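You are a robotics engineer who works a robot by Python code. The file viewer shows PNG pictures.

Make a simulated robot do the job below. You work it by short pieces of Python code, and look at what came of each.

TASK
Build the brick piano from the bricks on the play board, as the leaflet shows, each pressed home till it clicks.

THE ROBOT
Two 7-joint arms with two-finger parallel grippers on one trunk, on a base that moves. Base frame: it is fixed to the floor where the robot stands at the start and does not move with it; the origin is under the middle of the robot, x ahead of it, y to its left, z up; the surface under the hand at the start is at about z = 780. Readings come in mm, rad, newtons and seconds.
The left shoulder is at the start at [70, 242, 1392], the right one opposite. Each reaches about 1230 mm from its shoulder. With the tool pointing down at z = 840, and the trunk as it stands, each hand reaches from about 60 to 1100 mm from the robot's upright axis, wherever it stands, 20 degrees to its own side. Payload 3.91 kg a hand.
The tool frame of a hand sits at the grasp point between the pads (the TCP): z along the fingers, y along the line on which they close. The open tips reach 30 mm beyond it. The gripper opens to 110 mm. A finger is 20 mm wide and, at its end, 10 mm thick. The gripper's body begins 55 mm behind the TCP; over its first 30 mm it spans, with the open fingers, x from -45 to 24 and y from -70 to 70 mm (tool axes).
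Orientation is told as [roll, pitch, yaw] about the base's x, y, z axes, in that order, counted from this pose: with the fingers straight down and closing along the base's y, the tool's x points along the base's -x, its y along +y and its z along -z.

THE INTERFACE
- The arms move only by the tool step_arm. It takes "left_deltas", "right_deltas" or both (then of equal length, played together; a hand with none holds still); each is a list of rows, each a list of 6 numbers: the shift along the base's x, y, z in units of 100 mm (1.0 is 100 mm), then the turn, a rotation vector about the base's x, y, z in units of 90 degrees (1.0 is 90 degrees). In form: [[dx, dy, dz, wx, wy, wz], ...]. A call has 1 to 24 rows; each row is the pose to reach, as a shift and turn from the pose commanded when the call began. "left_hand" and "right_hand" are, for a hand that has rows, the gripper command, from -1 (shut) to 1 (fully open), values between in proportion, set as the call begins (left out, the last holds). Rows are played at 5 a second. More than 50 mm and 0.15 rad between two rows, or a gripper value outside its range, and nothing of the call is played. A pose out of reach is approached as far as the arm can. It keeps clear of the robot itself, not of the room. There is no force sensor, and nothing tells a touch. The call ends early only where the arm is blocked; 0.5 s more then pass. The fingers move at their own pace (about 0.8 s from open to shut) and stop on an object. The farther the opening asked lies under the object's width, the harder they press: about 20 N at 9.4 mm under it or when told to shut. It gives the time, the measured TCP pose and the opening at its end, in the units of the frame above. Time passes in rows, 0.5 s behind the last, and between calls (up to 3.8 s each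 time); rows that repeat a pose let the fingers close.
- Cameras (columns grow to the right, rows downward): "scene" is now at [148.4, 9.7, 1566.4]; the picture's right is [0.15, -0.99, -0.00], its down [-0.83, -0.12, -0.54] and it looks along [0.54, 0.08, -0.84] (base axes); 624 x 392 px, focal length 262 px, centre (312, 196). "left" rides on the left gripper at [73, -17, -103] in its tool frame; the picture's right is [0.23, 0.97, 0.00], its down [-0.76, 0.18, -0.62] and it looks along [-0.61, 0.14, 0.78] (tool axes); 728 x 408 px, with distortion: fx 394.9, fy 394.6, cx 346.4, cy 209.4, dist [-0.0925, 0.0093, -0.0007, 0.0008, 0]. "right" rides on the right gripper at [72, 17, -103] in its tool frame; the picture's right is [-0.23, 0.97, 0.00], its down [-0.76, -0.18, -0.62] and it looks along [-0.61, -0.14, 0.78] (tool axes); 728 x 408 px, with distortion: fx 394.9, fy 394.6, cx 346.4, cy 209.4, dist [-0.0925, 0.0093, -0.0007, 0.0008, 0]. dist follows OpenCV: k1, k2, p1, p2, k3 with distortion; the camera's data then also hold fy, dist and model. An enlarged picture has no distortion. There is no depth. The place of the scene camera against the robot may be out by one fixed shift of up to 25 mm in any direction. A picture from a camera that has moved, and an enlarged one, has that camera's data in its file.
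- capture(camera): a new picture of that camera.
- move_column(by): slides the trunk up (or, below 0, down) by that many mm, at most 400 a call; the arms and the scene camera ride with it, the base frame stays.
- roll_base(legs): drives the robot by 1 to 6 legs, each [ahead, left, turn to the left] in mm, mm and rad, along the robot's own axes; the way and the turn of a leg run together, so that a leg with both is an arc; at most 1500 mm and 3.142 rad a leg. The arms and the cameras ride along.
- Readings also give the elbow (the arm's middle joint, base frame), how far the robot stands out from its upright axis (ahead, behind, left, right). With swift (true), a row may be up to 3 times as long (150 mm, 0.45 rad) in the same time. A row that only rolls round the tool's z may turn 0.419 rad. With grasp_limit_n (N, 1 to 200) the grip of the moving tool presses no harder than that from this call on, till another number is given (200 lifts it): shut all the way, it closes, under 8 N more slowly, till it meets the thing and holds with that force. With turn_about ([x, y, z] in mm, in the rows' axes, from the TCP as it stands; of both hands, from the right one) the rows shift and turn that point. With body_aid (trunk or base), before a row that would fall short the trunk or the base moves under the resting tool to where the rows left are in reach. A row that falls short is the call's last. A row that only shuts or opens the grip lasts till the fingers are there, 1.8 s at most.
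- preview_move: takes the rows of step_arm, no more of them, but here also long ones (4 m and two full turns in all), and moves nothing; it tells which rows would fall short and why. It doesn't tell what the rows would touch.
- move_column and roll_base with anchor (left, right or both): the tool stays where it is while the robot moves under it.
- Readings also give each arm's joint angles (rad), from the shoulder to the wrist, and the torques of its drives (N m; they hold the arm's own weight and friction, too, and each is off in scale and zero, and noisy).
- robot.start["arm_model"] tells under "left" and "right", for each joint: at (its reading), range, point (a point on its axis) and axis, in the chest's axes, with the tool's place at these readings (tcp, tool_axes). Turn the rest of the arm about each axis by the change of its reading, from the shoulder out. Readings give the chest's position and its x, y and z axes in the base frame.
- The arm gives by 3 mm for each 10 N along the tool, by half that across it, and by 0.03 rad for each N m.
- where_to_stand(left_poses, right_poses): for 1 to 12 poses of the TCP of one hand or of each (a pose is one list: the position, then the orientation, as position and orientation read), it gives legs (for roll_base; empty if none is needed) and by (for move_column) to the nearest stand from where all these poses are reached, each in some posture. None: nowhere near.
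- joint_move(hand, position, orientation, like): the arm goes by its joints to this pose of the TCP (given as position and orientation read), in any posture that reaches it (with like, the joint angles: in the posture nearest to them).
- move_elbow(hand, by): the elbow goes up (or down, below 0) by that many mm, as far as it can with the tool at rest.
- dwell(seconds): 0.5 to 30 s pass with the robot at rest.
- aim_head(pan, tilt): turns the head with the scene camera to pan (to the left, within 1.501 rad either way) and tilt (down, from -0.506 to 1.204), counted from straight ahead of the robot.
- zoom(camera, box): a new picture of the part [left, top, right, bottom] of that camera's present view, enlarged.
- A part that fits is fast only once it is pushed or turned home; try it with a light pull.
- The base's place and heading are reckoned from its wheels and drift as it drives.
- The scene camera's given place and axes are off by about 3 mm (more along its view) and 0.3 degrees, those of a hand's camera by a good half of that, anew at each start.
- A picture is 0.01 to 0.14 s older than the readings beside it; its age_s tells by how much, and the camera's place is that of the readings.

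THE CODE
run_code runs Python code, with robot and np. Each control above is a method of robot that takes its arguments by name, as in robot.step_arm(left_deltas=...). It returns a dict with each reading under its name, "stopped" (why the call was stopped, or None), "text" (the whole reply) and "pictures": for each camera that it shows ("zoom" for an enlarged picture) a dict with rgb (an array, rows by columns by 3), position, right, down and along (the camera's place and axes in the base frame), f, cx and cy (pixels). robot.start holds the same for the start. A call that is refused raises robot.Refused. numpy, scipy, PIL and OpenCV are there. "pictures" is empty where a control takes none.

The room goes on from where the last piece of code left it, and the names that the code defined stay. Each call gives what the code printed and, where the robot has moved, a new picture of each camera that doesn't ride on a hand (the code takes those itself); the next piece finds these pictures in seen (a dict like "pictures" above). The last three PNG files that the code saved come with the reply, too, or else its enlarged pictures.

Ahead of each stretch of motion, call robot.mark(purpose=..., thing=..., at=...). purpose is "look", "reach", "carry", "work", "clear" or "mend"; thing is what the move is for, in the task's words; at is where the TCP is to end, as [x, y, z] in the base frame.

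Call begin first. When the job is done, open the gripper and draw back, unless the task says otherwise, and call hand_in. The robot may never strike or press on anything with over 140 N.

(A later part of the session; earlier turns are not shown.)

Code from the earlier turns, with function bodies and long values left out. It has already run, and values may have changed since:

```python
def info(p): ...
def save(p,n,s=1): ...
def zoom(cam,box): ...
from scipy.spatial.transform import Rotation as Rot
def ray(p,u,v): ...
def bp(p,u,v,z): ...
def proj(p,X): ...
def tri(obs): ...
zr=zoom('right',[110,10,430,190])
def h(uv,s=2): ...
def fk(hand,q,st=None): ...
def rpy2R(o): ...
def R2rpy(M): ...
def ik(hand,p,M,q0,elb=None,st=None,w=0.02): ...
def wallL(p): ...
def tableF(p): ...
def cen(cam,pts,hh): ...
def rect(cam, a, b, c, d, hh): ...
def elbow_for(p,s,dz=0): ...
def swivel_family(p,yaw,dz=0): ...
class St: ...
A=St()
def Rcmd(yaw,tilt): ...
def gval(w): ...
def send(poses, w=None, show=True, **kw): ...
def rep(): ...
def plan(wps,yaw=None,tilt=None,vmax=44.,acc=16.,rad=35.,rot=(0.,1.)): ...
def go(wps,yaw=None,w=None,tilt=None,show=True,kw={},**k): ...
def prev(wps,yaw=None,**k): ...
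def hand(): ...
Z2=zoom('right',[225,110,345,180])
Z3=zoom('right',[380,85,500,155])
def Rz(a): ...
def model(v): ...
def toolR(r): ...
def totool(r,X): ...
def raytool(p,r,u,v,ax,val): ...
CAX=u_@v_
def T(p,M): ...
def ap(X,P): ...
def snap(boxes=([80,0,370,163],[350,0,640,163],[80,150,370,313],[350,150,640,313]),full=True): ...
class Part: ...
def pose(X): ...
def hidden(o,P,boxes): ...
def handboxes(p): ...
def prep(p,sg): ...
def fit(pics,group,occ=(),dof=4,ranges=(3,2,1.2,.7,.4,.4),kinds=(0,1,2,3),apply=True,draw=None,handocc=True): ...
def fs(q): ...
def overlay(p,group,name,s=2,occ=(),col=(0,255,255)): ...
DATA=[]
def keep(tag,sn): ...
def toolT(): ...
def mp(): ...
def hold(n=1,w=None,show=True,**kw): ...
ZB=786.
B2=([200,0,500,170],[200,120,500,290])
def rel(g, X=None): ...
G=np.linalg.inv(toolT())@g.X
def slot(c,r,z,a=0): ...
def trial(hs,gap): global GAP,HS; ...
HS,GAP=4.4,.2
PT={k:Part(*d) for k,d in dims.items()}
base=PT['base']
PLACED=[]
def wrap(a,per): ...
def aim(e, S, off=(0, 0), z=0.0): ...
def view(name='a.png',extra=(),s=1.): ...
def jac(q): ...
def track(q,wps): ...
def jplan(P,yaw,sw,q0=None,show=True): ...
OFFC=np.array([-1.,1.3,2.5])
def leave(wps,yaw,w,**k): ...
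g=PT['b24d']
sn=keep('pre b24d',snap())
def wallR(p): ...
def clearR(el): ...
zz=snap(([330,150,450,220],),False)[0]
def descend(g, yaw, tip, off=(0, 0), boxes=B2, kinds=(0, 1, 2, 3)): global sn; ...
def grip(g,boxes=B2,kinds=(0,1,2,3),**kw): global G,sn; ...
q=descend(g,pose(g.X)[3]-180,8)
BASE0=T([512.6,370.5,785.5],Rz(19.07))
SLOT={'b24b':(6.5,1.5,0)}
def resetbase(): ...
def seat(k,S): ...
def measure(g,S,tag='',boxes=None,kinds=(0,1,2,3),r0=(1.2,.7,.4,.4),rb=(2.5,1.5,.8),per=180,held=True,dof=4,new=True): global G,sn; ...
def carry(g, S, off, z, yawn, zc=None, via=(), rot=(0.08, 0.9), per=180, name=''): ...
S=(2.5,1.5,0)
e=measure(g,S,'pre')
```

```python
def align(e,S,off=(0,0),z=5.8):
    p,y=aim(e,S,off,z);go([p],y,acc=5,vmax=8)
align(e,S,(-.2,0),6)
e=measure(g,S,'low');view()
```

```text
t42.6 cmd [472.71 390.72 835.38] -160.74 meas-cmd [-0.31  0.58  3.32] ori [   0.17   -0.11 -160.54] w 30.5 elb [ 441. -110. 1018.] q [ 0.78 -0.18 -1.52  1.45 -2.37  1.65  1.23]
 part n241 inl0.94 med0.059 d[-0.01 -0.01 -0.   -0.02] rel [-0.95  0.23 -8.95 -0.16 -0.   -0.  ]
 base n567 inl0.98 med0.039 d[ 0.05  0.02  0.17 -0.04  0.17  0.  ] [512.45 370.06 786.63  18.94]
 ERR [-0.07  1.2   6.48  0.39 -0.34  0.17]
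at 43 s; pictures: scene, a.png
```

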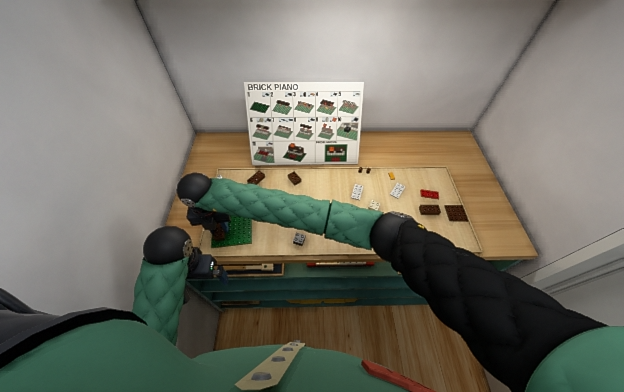

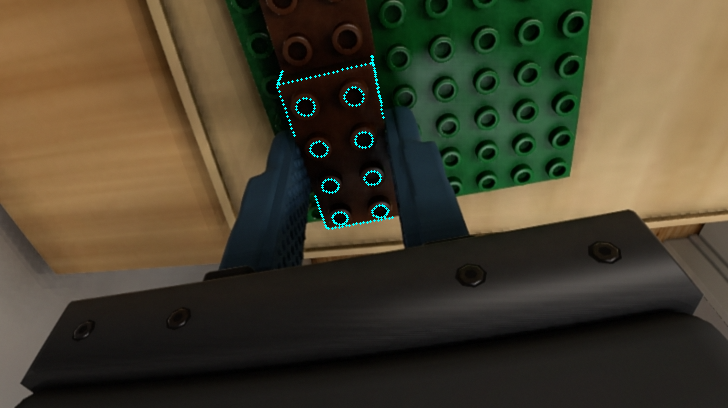

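```python
def press(e,S,over,name,off=(0,0),back=0.):
    p,y=aim(e,S,off,e[2]);p0,_=aim(e,S,off,0)
    robot.mark(purpose='work',thing=name,at=[float(x) for x in mp()+(p0-A.p)])
    zs=[e[2],min(e[2],4.5),1.5];z=1.5
    while z>-over+.01: z=max(z-4.5,-over);zs.append(z)
    zs+=[-over,-over]+([-over/2+back/2,back] if back is not None else [])
    send([(p0+[0,0,z],y,A.tilt) for z in zs])
press(e,S,14.5,'second brown 2x4 brick',off=(-.05,0),back=-1)
e=measure(g,S,'pressed',r0=(2,1.2,.7,.4,.4));view()
```

```text
t45.3 cmd [473.12 389.6  827.89] -161.12 meas-cmd [-1.52  1.5   3.41] ori [   0.06   -0.17 -161.06] w 30.6 elb [ 440. -113. 1016.] q [ 0.77 -0.17 -1.51  1.44 -2.38  1.65  1.23]
 part n221 inl0.97 med0.050 d[0.33 0.01 2.31 0.05] rel [-0.64  0.13 -6.65 -0.12 -0.   -0.  ]
 base n633 inl0.95 med0.041 d[ 0.02  0.05  0.21 -0.04  0.36  0.26] [511.32 371.07 787.8   18.78]
 ERR [ 0.02 -0.17 -0.06  0.08 -0.48  0.04]
at 45 s; pictures: scene, a.png
```

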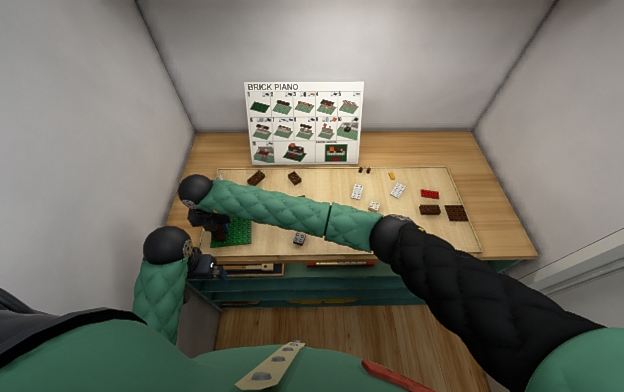

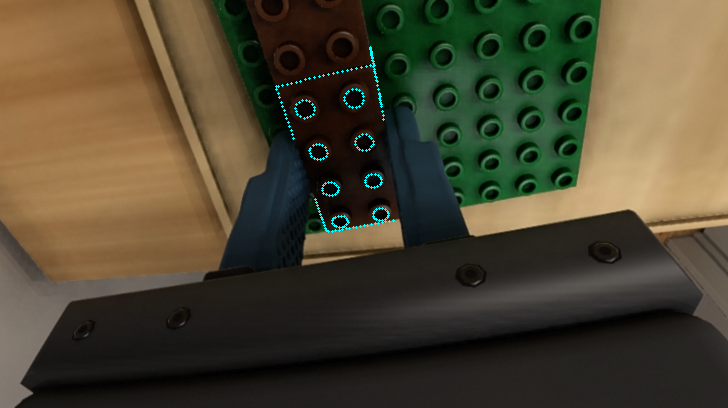

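```python
S_=robot.capture(camera='scene')['pictures']['scene']
zl=zoom('scene',[230,75,380,172]);save(zl,'a.png',2)
zr_=zoom('scene',[335,150,405,194]);save(zr_,'b.png',1.5)
```

```text
at 45 s; pictures: a.png, b.png
```

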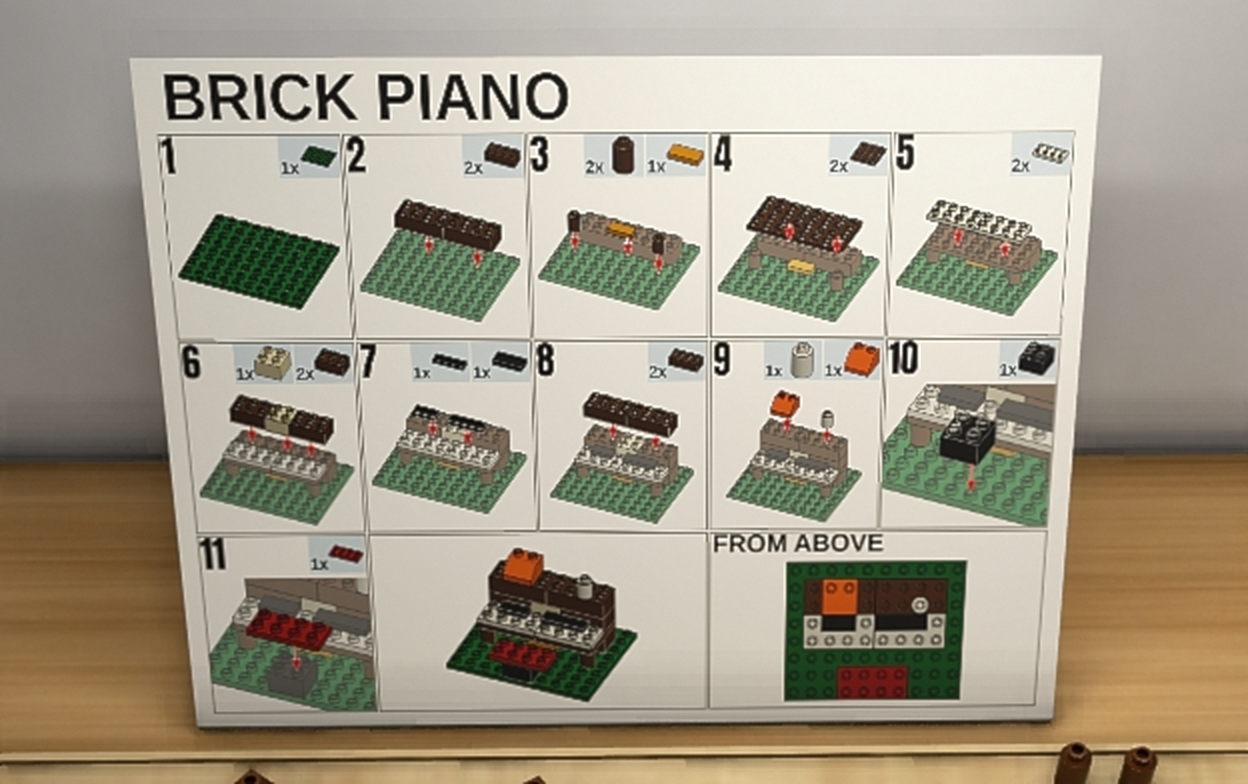

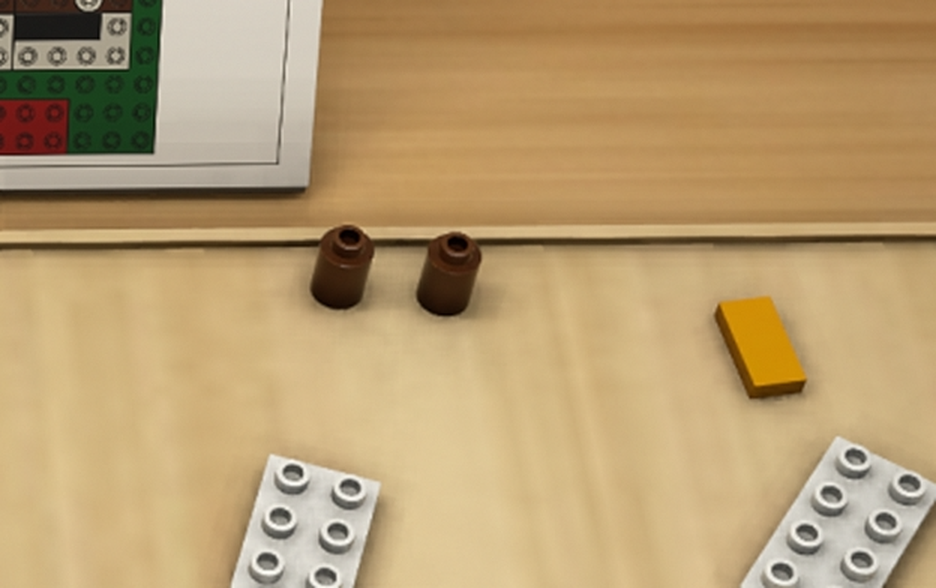

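```python
ZS=789.5  # board height at which the scene camera agrees with the hand camera
bl,br=[bp(zl,*h(p),ZS-5) for p in((198,722),(1053,718))];W=np.linalg.norm(bl-br)
for z in(1000,1030,1060,1090):
    tl,tr=[bp(zl,*h(p),z) for p in((131,59),(1101,56))];print(z,tl,tr,np.linalg.norm(tl-tr),W)
print(bl,br)
Ub=Rz(12.2)
for n,P in dict(bl=bl,br=br,r1=bp(zr_,*h((348,235),1.5),ZS+23.6),r2=bp(zr_,*h((456,243),1.5),ZS+23.6),rim=bp(zr_,*h((560,244),1.5),ZS)).items(): print(n,P,P@Ub)
```

```text
1000 [1009.42  463.38 1000.  ] [1105.24   11.95 1000.  ] 461.48360939314534 424.91831625865643
1030 [ 963.78  440.18 1030.  ] [1054.55   12.51 1030.  ] 437.19499837245354 424.91831625865643
1060 [ 918.13  416.98 1060.  ] [1003.87   13.07 1060.  ] 412.9063873517616 424.91831625865643
1090 [ 872.49  393.78 1090.  ] [ 953.18   13.63 1090.  ] 388.61777633106976 424.91831625865643
[791.68 396.8  784.5 ] [879.5  -18.95 784.5 ]
bl [791.68 396.8  784.5 ] [857.65 220.53 784.5 ]
br [879.5  -18.95 784.5 ] [ 855.64 -204.38  784.5 ]
r1 [835.41 -30.59 813.1 ] [ 810.08 -206.44  813.1 ]
r2 [838.57 -61.19 813.1 ] [ 806.7  -237.02  813.1 ]
rim [866.05 -93.94 789.5 ] [ 826.64 -274.83  789.5 ]
at 45 s; pictures: none, as the robot has not moved
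```

```python
robot.mark(purpose='clear',thing='second brown 2x4 brick',at=list(mp()))
send([(A.p-[0,0,2.5],A.yaw,A.tilt)]);print(mp())
seat('b24d',S)
def approach(k,yaw,w,name,tipz=36,zc=None,via=(),rot=(.1,.92),off=(0,0),kinds=(0,1,2,3),boxes=None,rel_=True):
    global g,sn
    g=PT[k];P=ap(g.X,[off[0],off[1],0]);end=np.array([P[0],P[1],ZB+30+tipz])-[-1.5,1,1.5]
    zc=max(A.p[2]+45,end[2]+15) if zc is None else zc
    wps=[[A.p[0],A.p[1],zc]]+[[v[0],v[1],zc] for v in via]+[[end[0],end[1],zc],end]
    robot.mark(purpose='reach',thing=name,at=[float(P[0]),float(P[1]),ZB+36.])
    prev(wps,yaw,rot=rot,rad=28)
    (leave if rel_ else lambda a,b,c,**k:go(a,b,c,**k))(wps,yaw,w,rot=rot,rad=28)
    sn=keep('pre '+k,snap() if boxes is None else snap(boxes))
    try:
        q=fit(sn,g,ranges=(4,3,2,1.2,.7,.4,.4),kinds=kinds,dof=3 if g.kind in('round','tile') else 4);print(' pre',pose(g.X)[:4],fs(q))
    except Exception as ex: print('fit failed',ex)
    overlay(sn[-1],[g],'a.png',1.5)
approach('r1',-78,42,'brown round leg',boxes=B2)
overlay(sn[0],[g],'b.png',1.5)
```

```text
t45.8 cmd [473.12 389.6  825.39] -161.12 meas-cmd [-0.92  0.6   4.51] ori [   0.11   -0.06 -161.12] w 30.6 elb [ 437. -111. 1012.] q [ 0.77 -0.17 -1.51  1.44 -2.39  1.64  1.23]
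[472.2 390.2 829.9]
17 rows every row is in reach
t51.1 cmd [835.  -30.6 850.5] -78.0 meas-cmd [ 0.2 -0.3  5. ] ori [ -0.11  -0.06 -78.21] w 41.5 elb [ 533. -416. 1168.] q [ 1.12  0.39 -1.53  1.35 -1.95  1.35 -0.79]
 pre [832.24 -29.73 786.     0.18] n111 inl0.92 med0.033 d[-1.26 -0.14  0.18]
at 51 s; pictures: scene, a.png, b.png
```

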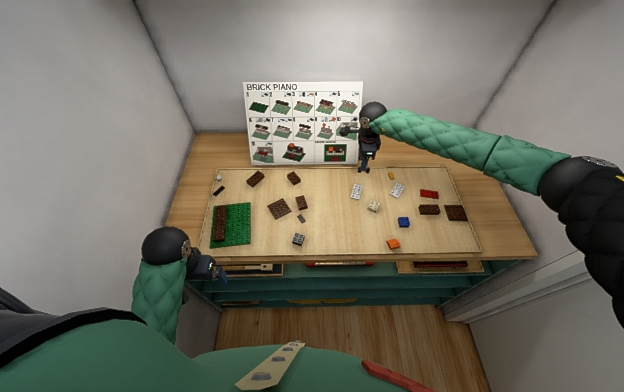

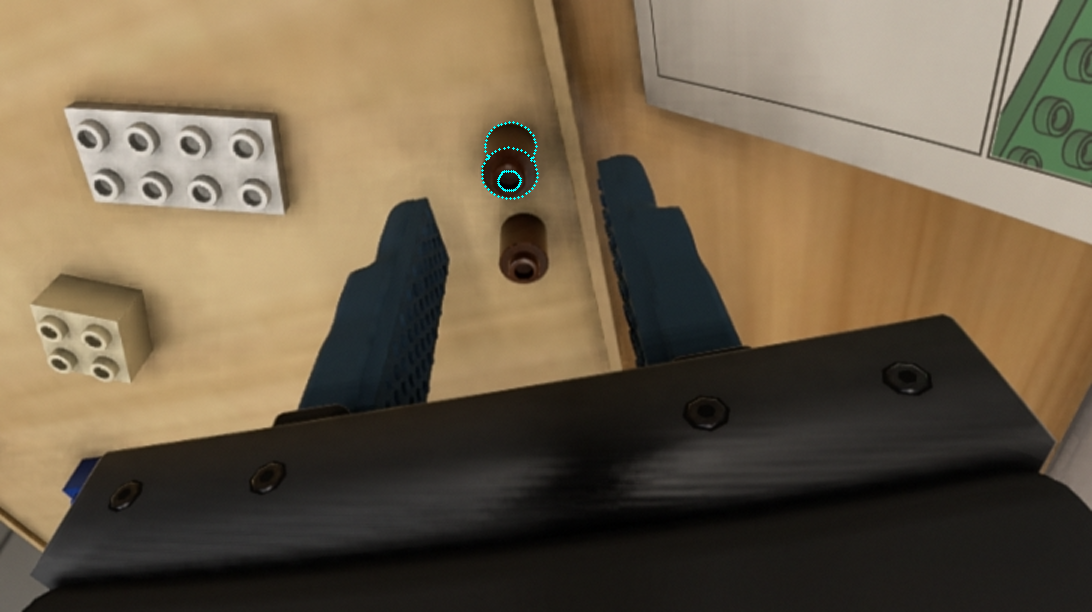

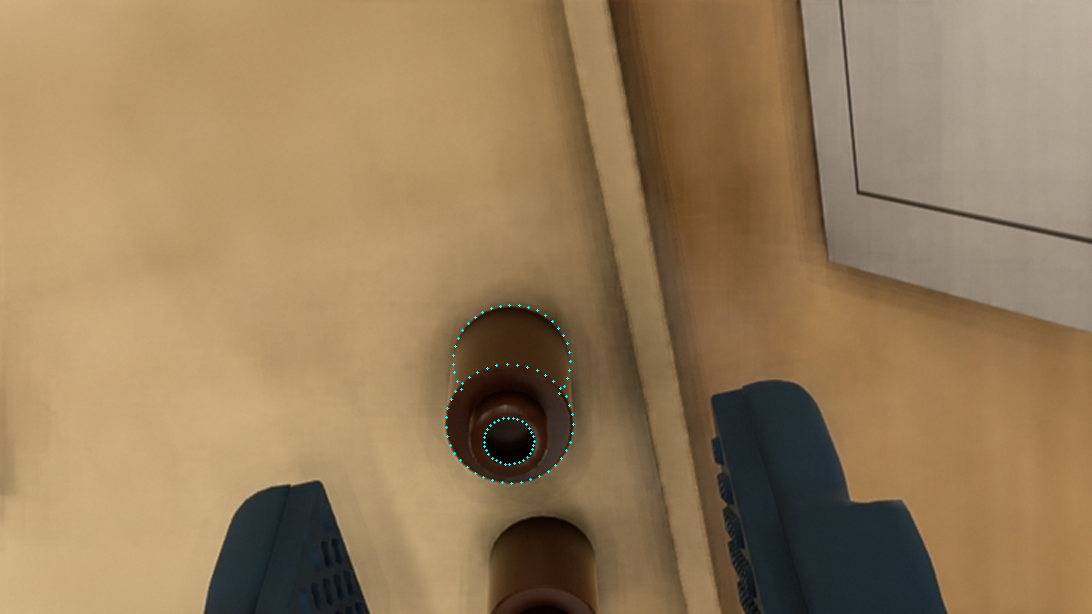

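```python
B4=([80,0,370,163],[350,0,640,163],[80,150,370,313],[350,150,640,313])
BC=[280,105,420,184]
def boardz(refs):
    zs=[];ws=[]
    for k in refs:
        try:
            q=fit(sn,PT[k],ranges=(3,2,1.2,.7,.4,.4));print('   ref',k,pose(PT[k].X)[:4],fs(q))
            if q['n']>80 and q['inl']>.8: zs.append(PT[k].X[2,3]);ws.append(q['n'])
            PT[k].X[2,3]=ZB
        except Exception as ex: pass
    return np.average(zs,weights=ws) if zs else ZB
def descend(g,yaw,tip,off=(0,0),boxes=B2,kinds=(0,1,2,3),w=None,refs=(),dz=0.):
    global sn
    P=ap(g.X,[off[0],off[1],0]);P[2]=g.X[2,3]+tip+30+dz;P=P-mp()+A.p
    my=np.degrees(A.last['right_orientation'][2]);yaw=A.yaw+wrap(yaw-my,360)
    go([[P[0],P[1],(P[2]+A.p[2])/2+3],P],yaw,w,rot=(0,.6),acc=10,rad=10)
    sn=keep('at',snap(boxes));small=g.kind in('round','tile')
    if small: g.X[2,3]=boardz(refs)
    q=fit(sn,g,ranges=(2,1.2,.7,.4,.4),kinds=kinds,dof=3 if small else 4);print(' at',pose(g.X)[:4],fs(q),'rel',pose(rel(g)))
    return q
def grip(g,boxes=B2,kinds=(0,1,2,3),refs=(),**kw):
    global sn,G
    r0=rel(g);hold(1,w=0,**kw)
    r0[1,3]=0 if abs(r0[1,3])<4 else r0[1,3]
    a=pose(r0)[3];r0[:3,:3]=Rz(a-wrap(a,90)) if g.kind!='round' else np.eye(3)
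    g.X=toolT()@T([0,0,30],np.diag([1.,-1,-1]))@r0
    sn=keep('grip',snap(boxes));small=g.kind in('round','tile')
    if small:
        if refs: g.X[2,3]=boardz(refs)
        q=fit(sn,g,ranges=(1.5,1.,.7,.4,.4),kinds=kinds,dof=3)
        print('   free fit',fs(fit(sn,g,ranges=(.5,.4,.3),kinds=kinds,apply=False)))
    else: q=fit(sn,g,ranges=(1.5,1.,.7,.4,.4),kinds=kinds)
    print(' grip',pose(g.X)[:4],fs(q),'rel',pose(rel(g)))
    G=np.linalg.inv(toolT())@g.X;return q
BS=([60,60,350,223],BC)
q=descend(g,-78,8,boxes=BS,w=30,refs=('w24a',),dz=1)
if q['n']>60 and np.abs(q['d'][:2]).max()<2.5: grip(g,boxes=BS,refs=('w24a',))
overlay(sn[1],[g],'a.png',1.5)
```

```text
t52.5 cmd [832.05 -29.43 820.  ] -77.79 meas-cmd [-2.95  1.43  1.9 ] ori [  0.17   0.   -77.81] w 29.5 elb [ 528. -409. 1157.] q [ 1.1   0.38 -1.55  1.32 -1.98  1.31 -0.8 ]
   ref w24a [727.6  -27.61 785.17  -6.95] n183 inl0.96 med0.056 d[-2.15  0.8  -0.83 -0.03]
 at [830.65 -28.99 785.17  -6.74] n123 inl0.88 med0.044 d[-1.6   0.74 -6.92] rel [  -1.29   -1.19   -6.73 -108.93    0.17   -0.  ]
t53.3 cmd [832.05 -29.43 820.  ] -77.79 meas-cmd [-2.85  1.63  2.2 ] ori [  0.11   0.   -77.81] w 14.5 elb [ 528. -409. 1157.] q [ 1.1   0.38 -1.55  1.32 -1.97  1.31 -0.8 ]
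   ref w24a [727.62 -27.6  785.17  -6.94] n180 inl0.93 med0.054 d[ 0.02  0.01 -0.83  0.01]
   free fit n78 inl0.94 med0.028 d[-0.04 -1.29 -2.04  0.11]
 grip [829.39 -29.33 785.17 109.69] n87 inl0.86 med0.038 d[-0.15 -0.29  7.49] rel [-1.54  0.21 -7.03  7.49  0.   -0.01]
at 53 s; pictures: scene, a.png
```

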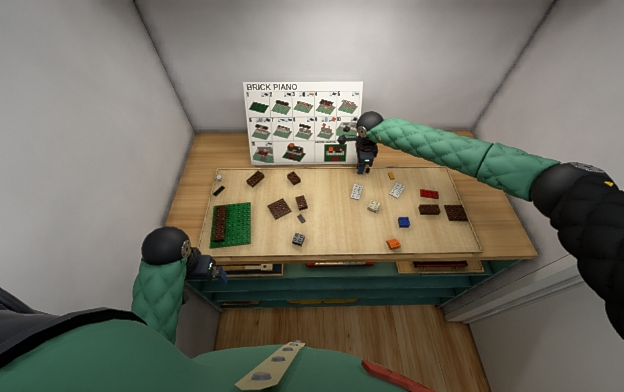

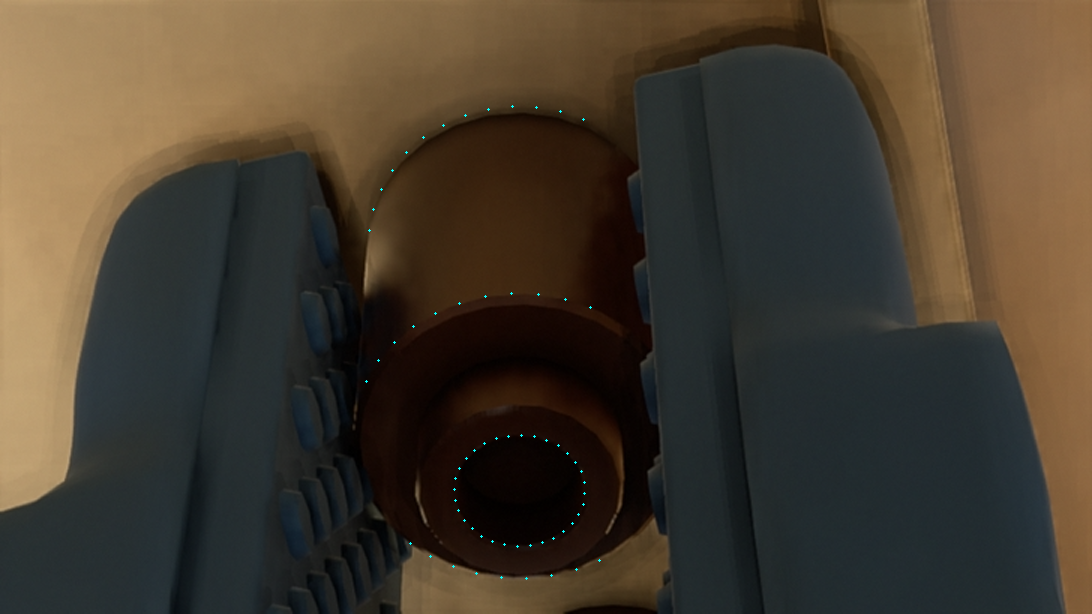

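```python
def mkround(r):
    global GAP
    GAP=8-r;p=Part(1,1,19.2,'round');GAP=.2;return p
for r_ in(7.4,7.5,7.6,7.7):
    p=mkround(r_);p.X=g.X.copy();q=fit(sn,p,ranges=(.5,.4,.3),dof=3);print(r_,fs(q),[np.median(q['r'][q['K']==j]).round(3) for j in (0,1,2)])
for k in('r1','r2','rw'):
    X=PT[k].X;PT[k]=mkround(7.55);PT[k].X=X
g=PT['r1'];q=fit(sn,g,ranges=(.5,.4,.3),dof=3);G=np.linalg.inv(toolT())@g.X
def go(wps,yaw=None,w=None,tilt=None,show=True,kw={},settle=0,**k):
    ps=plan(wps,yaw,tilt,**k);return send(ps+[ps[-1]]*settle,w,show,**kw)
def carry(g,S,off,z,yawn,zc=None,via=(),rot=(.08,.9),per=180,name=''):
    resetbase();Xs=slot(*S);g.X=toolT()@G
    da=pose(Xs)[3]-pose(g.X)[3];yaw=A.yaw+da;yaw=yawn+wrap(yaw-yawn,per) if per else yawn
    arm=Rz(yaw-A.yaw)@(g.X[:3,3]-mp());end=ap(Xs,[off[0],off[1],z])-arm-OFFC
    zc=max(A.p[2]+48,end[2]+30) if zc is None else zc
    wps=[[A.p[0],A.p[1],zc]]+[[v[0],v[1],zc] for v in via]+[[end[0],end[1],zc],end]
    robot.mark(purpose='carry',thing=name,at=[float(x) for x in Xs[:3,3]-arm])
    prev(wps,yaw,rot=rot,rad=28,acc=13);go(wps,yaw,rot=rot,rad=28,acc=13,settle=1)
S=(8,4,0)
carry(g,S,(0,0),9,-71,per=0,name='brown round leg',via=[(740,40)])
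BP=B4+(BC,)
e=measure(g,S,'pre',boxes=BP,dof=3,r0=(.7,.4,.3),per=1e-6);view(extra=[base])
```

```text
7.4 n86 inl0.87 med0.085 d[ 0.01 -0.04  1.33] [np.float64(0.099), np.float64(-0.022), np.float64(0.139)]
7.5 n84 inl0.92 med0.078 d[ 0.01 -0.05  0.48] [np.float64(0.054), np.float64(-0.022), np.float64(0.117)]
7.6 n87 inl0.89 med0.055 d[-0.   -0.05  0.06] [np.float64(0.012), np.float64(-0.03), np.float64(0.01)]
7.7 n85 inl0.95 med0.047 d[-0.   -0.02 -5.82] [np.float64(0.009), np.float64(-0.029), np.float64(-0.07)]
16 rows every row is in reach
t57.7 cmd [568.75 381.51 835.43] -71.0 meas-cmd [-1.15  0.29  5.17] ori [  0.     0.11 -71.22] w 14.5 elb [ 515. -111. 1109.] q [ 1.01 -0.17 -1.65  1.31 -2.12  1.45 -0.36]
 part n110 inl0.94 med0.065 d[ 0.07 -0.02  0.41] rel [-1.66  0.16 -7.03  8.74  0.   -0.02]
 base n1012 inl0.93 med0.056 d[-0.09 -0.04 -0.14 -0.01  0.01  0.25] [512.51 369.33 787.68  18.7 ]
 ERR [ 0.05  0.62  9.87 -0.    0.04 -0.23]
at 58 s; pictures: scene, a.png
```

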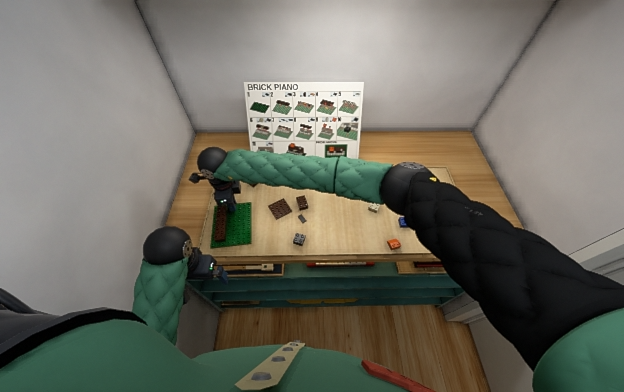

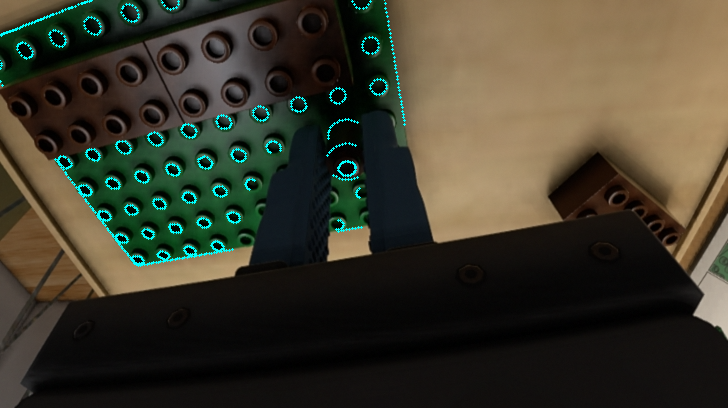

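```python
for k in('r1','r2','rw'):
    X=PT[k].X;PT[k]=mkround(7.63);PT[k].X=X
g=PT['r1']
BASE0=T([512.3,370.2,786.3],Rz(18.8))
align(e,S,(0,0),6.3)
e=measure(g,S,'low',boxes=BP,dof=3,r0=(.7,.4,.3),per=1e-6)
if np.abs(e[:2]).max()<1.6:
    press(e,S,7.5,'brown round leg',back=-2)
    e=measure(g,S,'pressed',boxes=BP,dof=3,r0=(.7,.4,.3),per=1e-6)
overlay(sn[4],[g,base],'a.png',1.5)
```

```text
t58.3 cmd [568.88 380.91 831.86] -71.0 meas-cmd [-0.18 -0.21  2.04] ori [  0.     0.11 -71.22] w 14.5 elb [ 513. -115. 1106.] q [ 1.01 -0.17 -1.66  1.31 -2.12  1.45 -0.36]
 part n120 inl0.94 med0.079 d[-0.04  0.09  0.65] rel [-1.55  0.17 -7.03  9.39  0.   -0.02]
 base n950 inl0.93 med0.055 d[-0.07 -0.02 -0.1  -0.02  0.01  0.23] [513.14 369.76 786.11  18.72]
 ERR [-0.   -0.91  4.67  0.    0.05 -0.21]
t60.3 cmd [568.58 381.78 825.18] -71.0 meas-cmd [-0.18  2.22  8.92] ori [ -0.11  -0.23 -71.16] w 14.5 elb [ 511. -110. 1108.] q [ 1.01 -0.18 -1.66  1.29 -2.11  1.45 -0.37]
 part n112 inl0.81 med0.081 d[ 0.02  0.06 -0.19] rel [-1.5   0.13 -7.03  9.2   0.   -0.02]
 base n994 inl0.93 med0.056 d[-0.06 -0.03 -0.09 -0.01 -0.02  0.18] [513.02 370.96 787.07  18.78]
 ERR [ 0.47  0.9   3.87 -0.   -0.26 -0.06]
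at 60 s; pictures: scene, a.png
```

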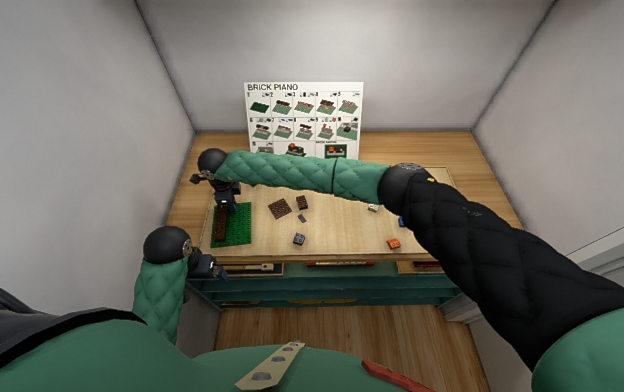

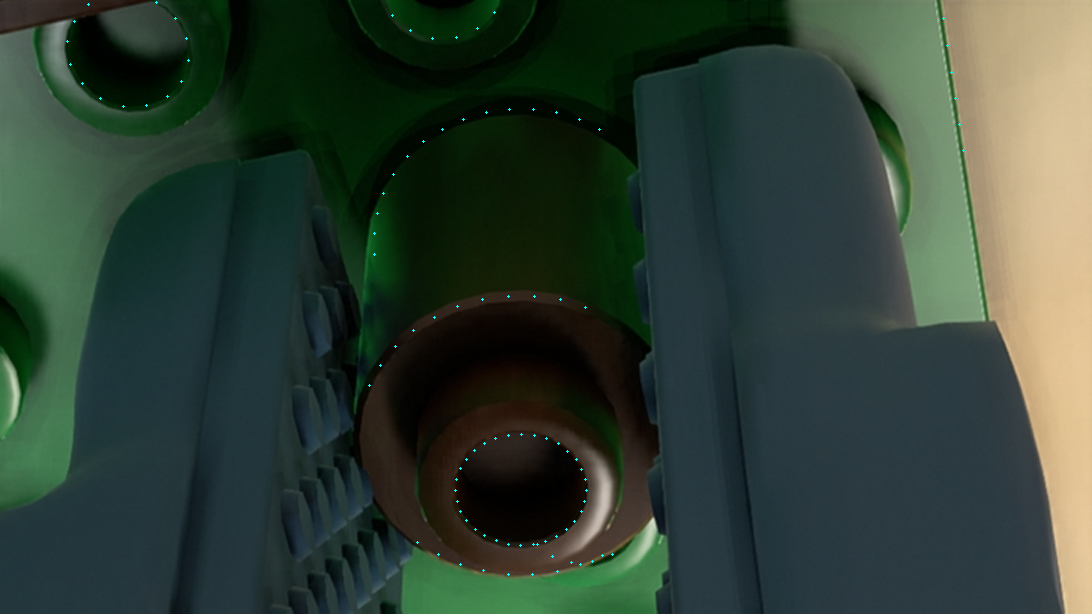

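```python
robot.mark(purpose='mend',thing='brown round leg',at=[float(x) for x in mp()])
M=slot(*S)[:3,:3]
p1=A.p+[0,0,5.5];p2=p1+M@[-e[0],-e[1],0];p3=p2-[0,0,1.5]
send([(p,A.yaw,A.tilt) for p in(p1,p2,p3)])
e=measure(g,S,'mend',boxes=BP,dof=3,r0=(.7,.4,.3),per=1e-6)
overlay(sn[4],[g,base],'a.png',1.)
```

```text
t61.3 cmd [568.42 380.77 829.19] -71.0 meas-cmd [-1.72  1.03  3.61] ori [  0.     0.06 -71.16] w 14.5 elb [ 513. -116. 1109.] q [ 1.01 -0.17 -1.66  1.3  -2.12  1.44 -0.36]
 part n117 inl0.73 med0.084 d[-0.01  0.03  0.26] rel [-1.47  0.13 -7.03  9.46  0.   -0.02]
 base n937 inl0.94 med0.062 d[-0.09 -0.09 -0.18 -0.02 -0.08  0.22] [511.25 370.08 786.77  18.61]
 ERR [ 0.24  0.05  3.01  0.    0.08 -0.23]
at 61 s; pictures: scene, a.png
```

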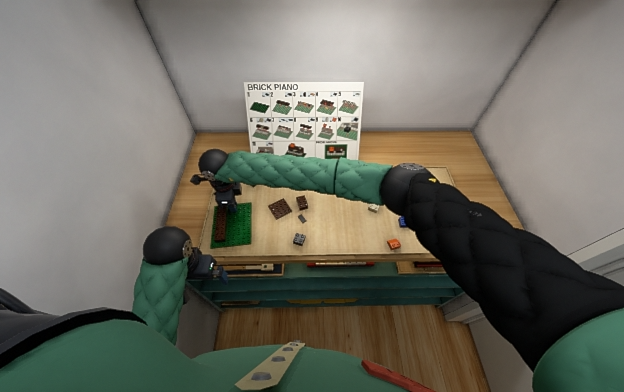

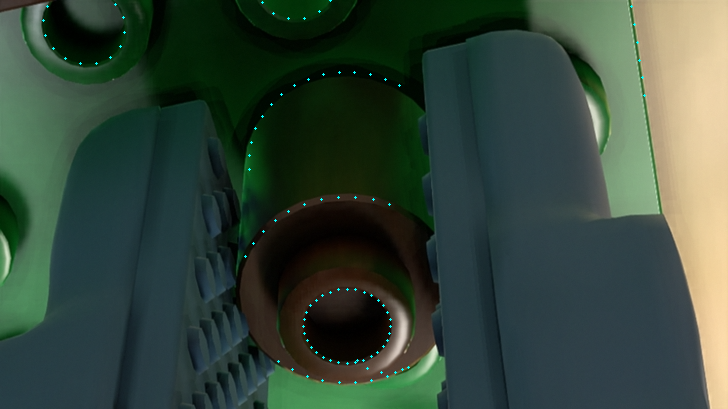

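```python
def push(depth,name,back=None):
    # straight down from the present command by depth, then back up to 'back' below the present command
    robot.mark(purpose='work',thing=name,at=[float(x) for x in mp()-[0,0,3]])
    n=int(np.ceil(depth/4.5));zs=list(np.linspace(0,depth,n+1)[1:])+[depth]
    if back is not None: zs+=[(depth+back)/2,back]
    p0=A.p.copy();send([(p0-[0,0,z],A.yaw,A.tilt) for z in zs])
push(9.5,'brown round leg',back=4.)
e=measure(g,S,'pressed',boxes=BP,dof=3,r0=(1,.7,.4,.3),per=1e-6)
overlay(sn[4],[g,base],'a.png',1.)
```

```text
t62.6 cmd [568.42 380.77 825.19] -71.0 meas-cmd [-0.32  0.23  3.91] ori [ -0.06   0.17 -71.16] w 14.5 elb [ 514. -116. 1108.] q [ 1.   -0.17 -1.66  1.29 -2.12  1.44 -0.37]
 part n102 inl0.93 med0.080 d[-0.01  0.04  0.42] rel [-1.43  0.12 -7.03  9.88  0.01 -0.02]
 base n922 inl0.93 med0.065 d[-0.07 -0.04 -0.1  -0.   -0.02  0.19] [512.61 369.2  786.08  18.7 ]
 ERR [ 0.25  0.09 -0.12 -0.    0.14 -0.13]
at 63 s; pictures: scene, a.png
```

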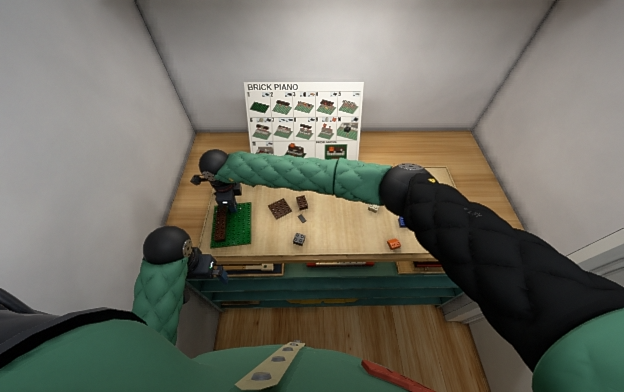

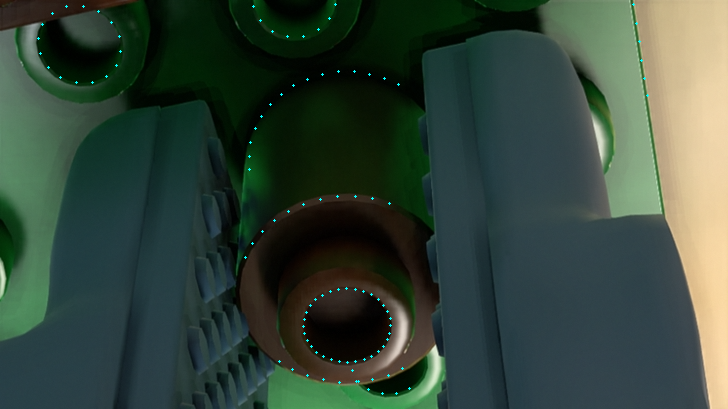

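```python
seat('r1',S)
approach('r2',-78,30,'second brown round leg',boxes=B2,via=[(740,30)])
q=descend(g,-78,8,boxes=B4[:1]+BS,refs=('w24a','tan'),dz=1)
if q['n']>60 and np.abs(q['d'][:2]).max()<3: grip(g,boxes=B4[:1]+BS,refs=('w24a','tan'))
overlay(sn[2],[g],'b.png',1.);overlay(sn[-1],[g,PT['w24a'],PT['tan']],'a.png',1.)
```

```text
16 rows every row is in reach
t67.0 cmd [839.22 -61.59 850.5 ] -78.0 meas-cmd [-1.72 -2.21  3.8 ] ori [ -0.06   0.23 -78.04] w 29.6 elb [ 525. -439. 1172.] q [ 1.12  0.44 -1.52  1.37 -1.95  1.34 -0.82]
 pre [835.46 -60.38 786.    -9.73] n103 inl0.92 med0.064 d[-2.25  0.22 -9.73]
t68.8 cmd [837.18 -58.17 821.2 ] -77.96 meas-cmd [-0.38 -0.43  2.4 ] ori [ -0.11   0.23 -78.15] w 29.6 elb [ 523. -428. 1162.] q [ 1.09  0.42 -1.53  1.32 -1.96  1.31 -0.83]
   ref w24a [729.03 -28.65 785.35  -6.79] n173 inl0.97 med0.050 d[ 1.42 -1.05 -0.65  0.14]
 at [835.69 -60.39 785.35  -9.7 ] n173 inl0.85 med0.083 d[ 0.23 -0.02  0.04] rel [  -1.68    1.38   -8.25 -111.55   -0.11    0.23]
t69.6 cmd [837.18 -58.17 821.2 ] -77.96 meas-cmd [-0.38 -0.63  2.2 ] ori [ -0.23   0.23 -78.15] w 14.6 elb [ 523. -428. 1162.] q [ 1.09  0.42 -1.53  1.32 -1.96  1.31 -0.83]
   ref w24a [729.08 -28.73 785.51  -6.77] n177 inl0.95 med0.053 d[ 0.05 -0.08 -0.49  0.02]
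   free fit n91 inl0.86 med0.066 d[ 0.04 -0.35 -0.62  2.03]
 grip [836.72 -60.59 785.51 117.76] n105 inl0.79 med0.093 d[-0.24 -0.26 15.91] rel [-1.89  0.29 -7.89 15.91  0.05  0.07]
at 70 s; pictures: scene, b.png, a.png
```

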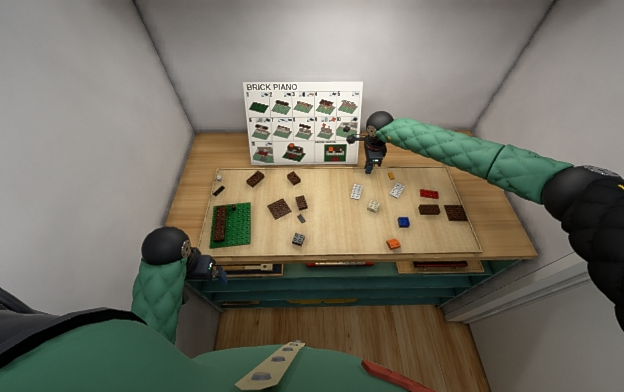

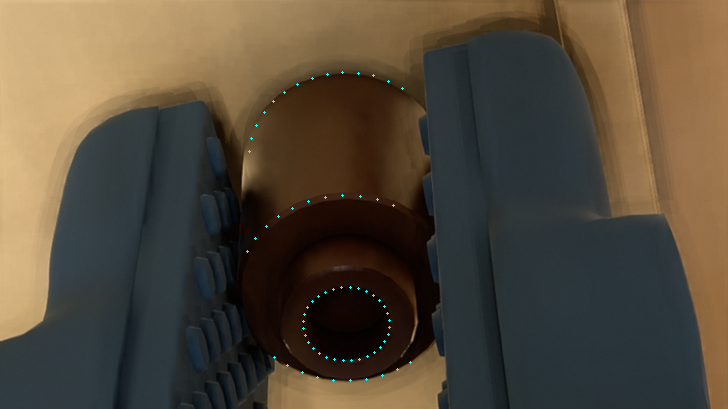

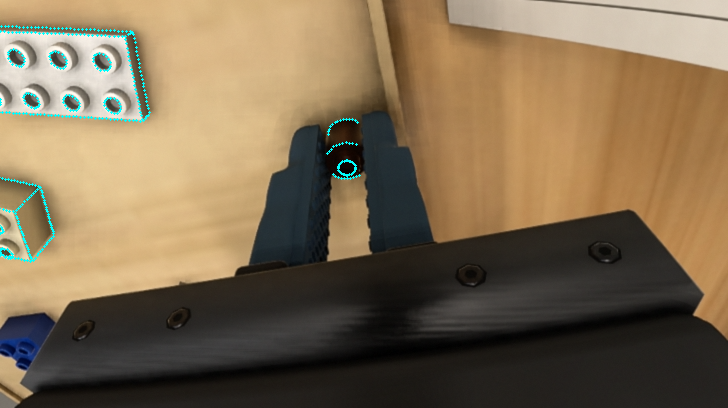

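```python
def seatlight(e,S,off=(0,0),z=2.2):
    p,y=aim(e,S,off,max(e[2]-1.5,5.6) if e[2]>5.6 else e[2]);p2,_=aim(e,S,off,z)
    send([(p,y,A.tilt),(p+[0,0,-.4*max(0,e[2]-7)],y,A.tilt),(p2,y,A.tilt)])
def shift(e,S,off=(0,0),lift=1.5):
    M=slot(*S)[:3,:3];p,y=aim(e,S,off,e[2])
    send([(A.p+[0,0,lift],A.yaw,A.tilt),(p+[0,0,lift],y,A.tilt),(p,y,A.tilt)])
S=(1,4,0);kw=dict(boxes=BP,dof=3,r0=(.7,.4,.3),per=1e-6)
carry(g,S,(0,0),9,-71,per=0,name='second brown round leg',via=[(720,20)])
e=measure(g,S,'pre',**kw)
seatlight(e,S)
e=measure(g,S,'seat',**kw);view(extra=[base])
```

```text
18 rows every row is in reach
t74.4 cmd [462.72 345.06 837.09] -71.0 meas-cmd [-0.62  1.04  1.31] ori [  0.     0.17 -71.16] w 14.6 elb [ 504. -156. 1078.] q [ 0.95 -0.1  -1.7   1.57 -2.19  1.52 -0.17]
 part n112 inl0.85 med0.079 d[ 0.15  0.03 -0.95] rel [-1.91  0.14 -7.89 14.96  0.05  0.07]
 base n876 inl0.95 med0.056 d[-0.07  0.05  0.2  -0.08 -0.06  0.33] [512.73 369.56 784.83  18.69]
 ERR [ 0.36  0.08  8.76  0.    0.06 -0.28]
t75.3 cmd [462.37 344.87 830.54] -71.0 meas-cmd [-2.57  0.43  3.06] ori [  0.     0.17 -71.16] w 14.6 elb [ 504. -154. 1078.] q [ 0.95 -0.1  -1.71  1.57 -2.2   1.51 -0.17]
 part n121 inl0.83 med0.074 d[-0.06 -0.   -0.39] rel [-1.89  0.2  -7.89 14.58  0.05  0.07]
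 base n825 inl0.95 med0.053 d[-0.08  0.06  0.21 -0.09 -0.08  0.35] [511.06 369.68 785.26  18.69]
 ERR [-0.55 -0.61  3.48 -0.    0.07 -0.31]
at 75 s; pictures: scene, a.png
```

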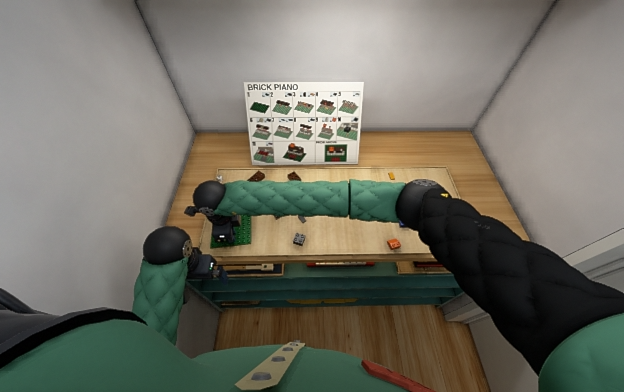

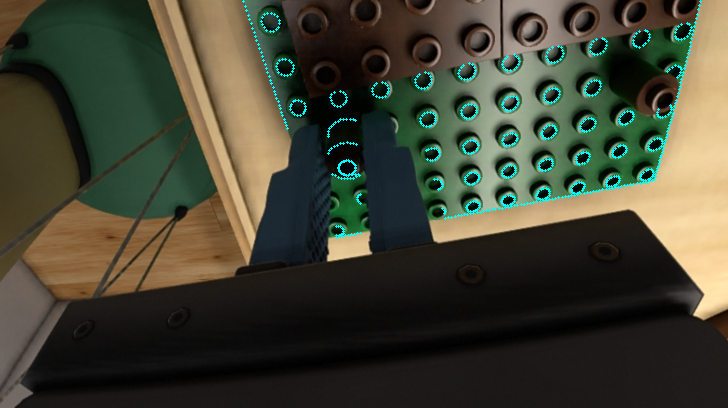

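```python
def nudge(e,S,off=(0,0),dz=0.,gain=.85):
    p,y=aim(e,S,off,e[2]);p=A.p+(p-A.p)*gain+[0,0,dz];send([(p,A.yaw+(y-A.yaw)*gain,A.tilt)])
nudge(e,S,off=(.15,0))
e=measure(g,S,'seat2',**kw)
if np.abs(e[:2]).max()<.5 and e[2]<3.6:
    push(9.5,'second brown round leg',back=3.5)
    e=measure(g,S,'pressed',**kw)
view()
```

```text
t75.7 cmd [462.77 345.55 830.53] -71.0 meas-cmd [-0.77  0.85  2.27] ori [  0.     0.17 -71.16] w 14.6 elb [ 500. -153. 1078.] q [ 0.95 -0.1  -1.71  1.56 -2.2   1.51 -0.18]
 part n108 inl0.89 med0.054 d[0.01 0.02 1.51] rel [-1.87  0.18 -7.89 16.09  0.05  0.07]
 base n865 inl0.95 med0.056 d[-0.07  0.08  0.23 -0.09 -0.01  0.33] [512.64 370.29 785.65  18.61]
 ERR [ 0.22 -0.42  2.34 -0.    0.   -0.26]
t77.0 cmd [462.77 345.55 827.03] -71.0 meas-cmd [-0.87  0.55  3.17] ori [  0.     0.29 -71.16] w 14.6 elb [ 501. -150. 1078.] q [ 0.95 -0.1  -1.71  1.56 -2.2   1.5  -0.18]
 part n107 inl0.84 med0.064 d[-0.03 -0.17  0.8 ] rel [-2.02  0.26 -7.89 16.89  0.06  0.07]
 base n784 inl0.96 med0.056 d[-0.1   0.09  0.24 -0.08  0.    0.37] [512.66 369.97 786.25  18.51]
 ERR [ 0.07 -0.54 -0.91 -0.    0.1  -0.29]
at 77 s; pictures: scene, a.png
```

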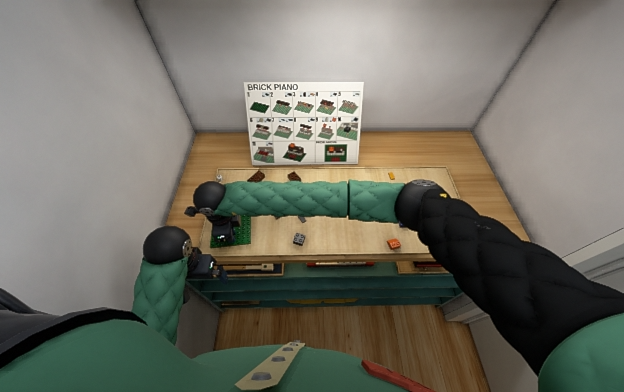

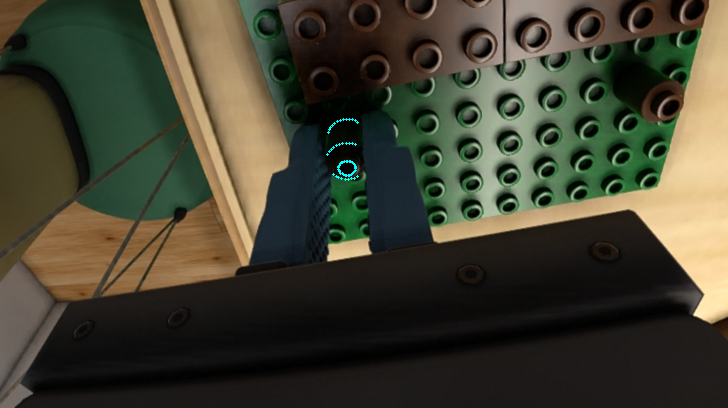

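```python
seat('r2',S)
# camera tilt from all views of the baseplate
tl=[]
for tag,s_,r_ in DATA:
    p=np.array(r_['right_position'])
    if p[1]<300 or len(s_)<5: continue
    b=Part(10,8,6.4);b.X=BASE0.copy()
    q=fit(s_,b,ranges=(2.5,1.5,.8),kinds=(1,),occ=[PT[k] for k in PLACED]);q=fit(s_,b,ranges=(.7,.4,.4),kinds=(1,),dof=6,occ=[PT[k] for k in PLACED])
    n=b.X[:3,2];Rt=s_[0]['tool'][:3,:3];tl.append(np.degrees(np.cross(n,[0,0,1.])@Rt));print(tag,tl[-1],pose(b.X)[:4],q['inl'])
tl=np.array(tl);print(tl.mean(0),tl.std(0))
rc=[d for d in DATA if d[0]=='grip' and abs(d[2]['right_grip_width']-14.5)<.3][0][1][1]
def dirt(p,u,v): return np.array([(u-p['cx'])/p['f'],(v-p['cy'])/p['f'],1.])@CAX
for nm,ob in(('L',[(dirt(zr,*h((463,645))),-55.),(dirt(Z2,*h((583,290))),-25.9),(dirt(rc,*h((306,152),1.5)),-7.25)]),('R',[(dirt(Z3,*h((396,240))),25.9),(dirt(rc,*h((636,78),1.5)),7.25)])):
    s_=np.array([d[1]/d[2] for d,y in ob]);y=np.array([y for d,y in ob]);c=np.polyfit(s_,y,1);print(nm,'depth',c,[d[0]/d[2] for d,y in ob],np.polyval(c,s_)-y)
```

```text
preplace b24b [-0.16 -0.2  -0.  ] [512.56 369.82 785.9   19.14] 0.98
pre [-0.15 -0.19 -0.  ] [512.56 369.81 785.89  19.14] 0.99
low [-0.38  0.01  0.  ] [512.2  370.2  784.87  18.98] 1.0
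on [-0.33 -0.04  0.  ] [513.03 370.89 785.98  18.88] 0.99
press1 [-0.42  0.11 -0.  ] [512.02 370.23 786.53  18.94] 1.0
press2 [-0.35  0.04  0.  ] [512.99 371.53 785.51  18.94] 1.0
press3 [-0.08 -0.2  -0.  ] [513.31 371.33 785.48  19.04] 1.0
pre [-0.47 -0.1   0.  ] [511.57 369.19 786.18  18.96] 1.0
low [-0.22 -0.2  -0.  ] [512.56 370.14 787.04  18.9 ] 0.99
pressed [-0.38  0.02  0.  ] [511.38 371.13 788.07  18.74] 1.0
pre [-0.2  -0.14 -0.  ] [512.49 369.37 787.68  18.66] 0.98
low [-0.17 -0.12 -0.  ] [513.14 369.82 786.15  18.68] 0.99
pressed [-0.17 -0.08  0.  ] [513.02 371.01 787.1   18.73] 0.99
mend [-0.17 -0.04 -0.  ] [511.24 370.1  786.75  18.58] 0.99
pressed [-0.13 -0.07 -0.  ] [512.6  369.26 786.12  18.67] 0.99
pre [-0.32 -0.18 -0.  ] [512.61 369.65 785.18  18.62] 0.99
seat [-0.36 -0.15 -0.  ] [510.96 369.78 785.59  18.6 ] 0.99
seat2 [-0.31 -0.19 -0.  ] [512.52 370.42 786.01  18.52] 0.97
pressed [-0.36 -0.25 -0.  ] [512.53 370.12 786.63  18.42] 0.99
[-0.27 -0.1  -0.  ] [0.11 0.1  0.  ]
L depth [135.46  18.03] [np.float64(-0.46443845280355944), np.float64(-0.46386871771770793), np.float64(-0.46447372594913316)] [ 0.   -0.01  0.01]
R depth [135.82  16.08] [np.float64(-0.4638500996421903), np.float64(-0.4634068050937257)] [ 0. -0.]
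at 77 s; pictures: none, as the robot has not moved
```

```python
CAX=CAX@Rot.from_rotvec(np.radians([-.27,-.10,0])).as_matrix().T
cs=[]
for ob in([(dirt(zr,*h((463,645))),-55.),(dirt(Z2,*h((583,290))),-25.9),(dirt(rc,*h((306,152),1.5)),-7.25)],[(dirt(Z3,*h((396,240))),25.9),(dirt(rc,*h((636,78),1.5)),7.25)]):
    c=np.polyfit([d[1]/d[2] for d,y in ob],[y for d,y in ob],1);cs.append(c);print(c)
D_=np.mean([c[0] for c in cs]);d1,d2=dirt(Z2,*h((583,290))),dirt(Z2,*h((768,760)))
CPOS=np.array([-(d1[0]/d1[2]+d2[0]/d2[2])/2*D_,np.mean([c[1] for c in cs]),30-D_-.2]);print(CPOS)
sn=keep('chk',snap());resetbase();grp=[base]+[PT[k] for k in PLACED]
q=fit(sn,grp,ranges=(3,2.5,1.5,.8),kinds=(0,1));q=fit(sn,grp,ranges=(.7,.4,.4),kinds=(0,1),dof=6);print(pose(base.X),fs(q))
for k in PLACED:
    p=PT[k];X=p.X.copy()
    try:
        q=fit(sn,p,ranges=(1,.7,.4,.4),kinds=(0,1),occ=[PT[j] for j in PLACED if j!=k],apply=False);print(k,fs(q))
    except Exception as ex: print(k,'unseen')
ZB=787.3;BASE0=T([512.3,370.2,ZB],Rz(18.6))
for k in PT:
    if k not in PLACED: PT[k].X[2,3]=ZB
print(pose(PT['y12'].X))
```

```text
[135.82  17.46]
[135.7   15.44]
[  72.79   16.45 -105.96]
[512.66 370.93 788.42  18.42  -0.03   0.08] n798 inl0.95 med0.054 d[-0.01  0.    0.03 -0.03 -0.03  0.08]
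b24b n56 inl0.91 med0.052 d[-0.37  0.16  0.46 -0.07]
b24d n183 inl0.98 med0.056 d[-0.07  0.08  0.33  0.02]
r1 n7 inl1.00 med0.019 d[-1.65  0.66  1.84  0.01]
r2 n54 inl0.98 med0.059 d[ 0.27 -1.68 -2.58  0.24]
[ 832.43 -150.49  787.3    19.27   -0.      0.  ]
at 77 s; pictures: 261_zoom.png, 262_zoom.png, 263_zoom.png
```

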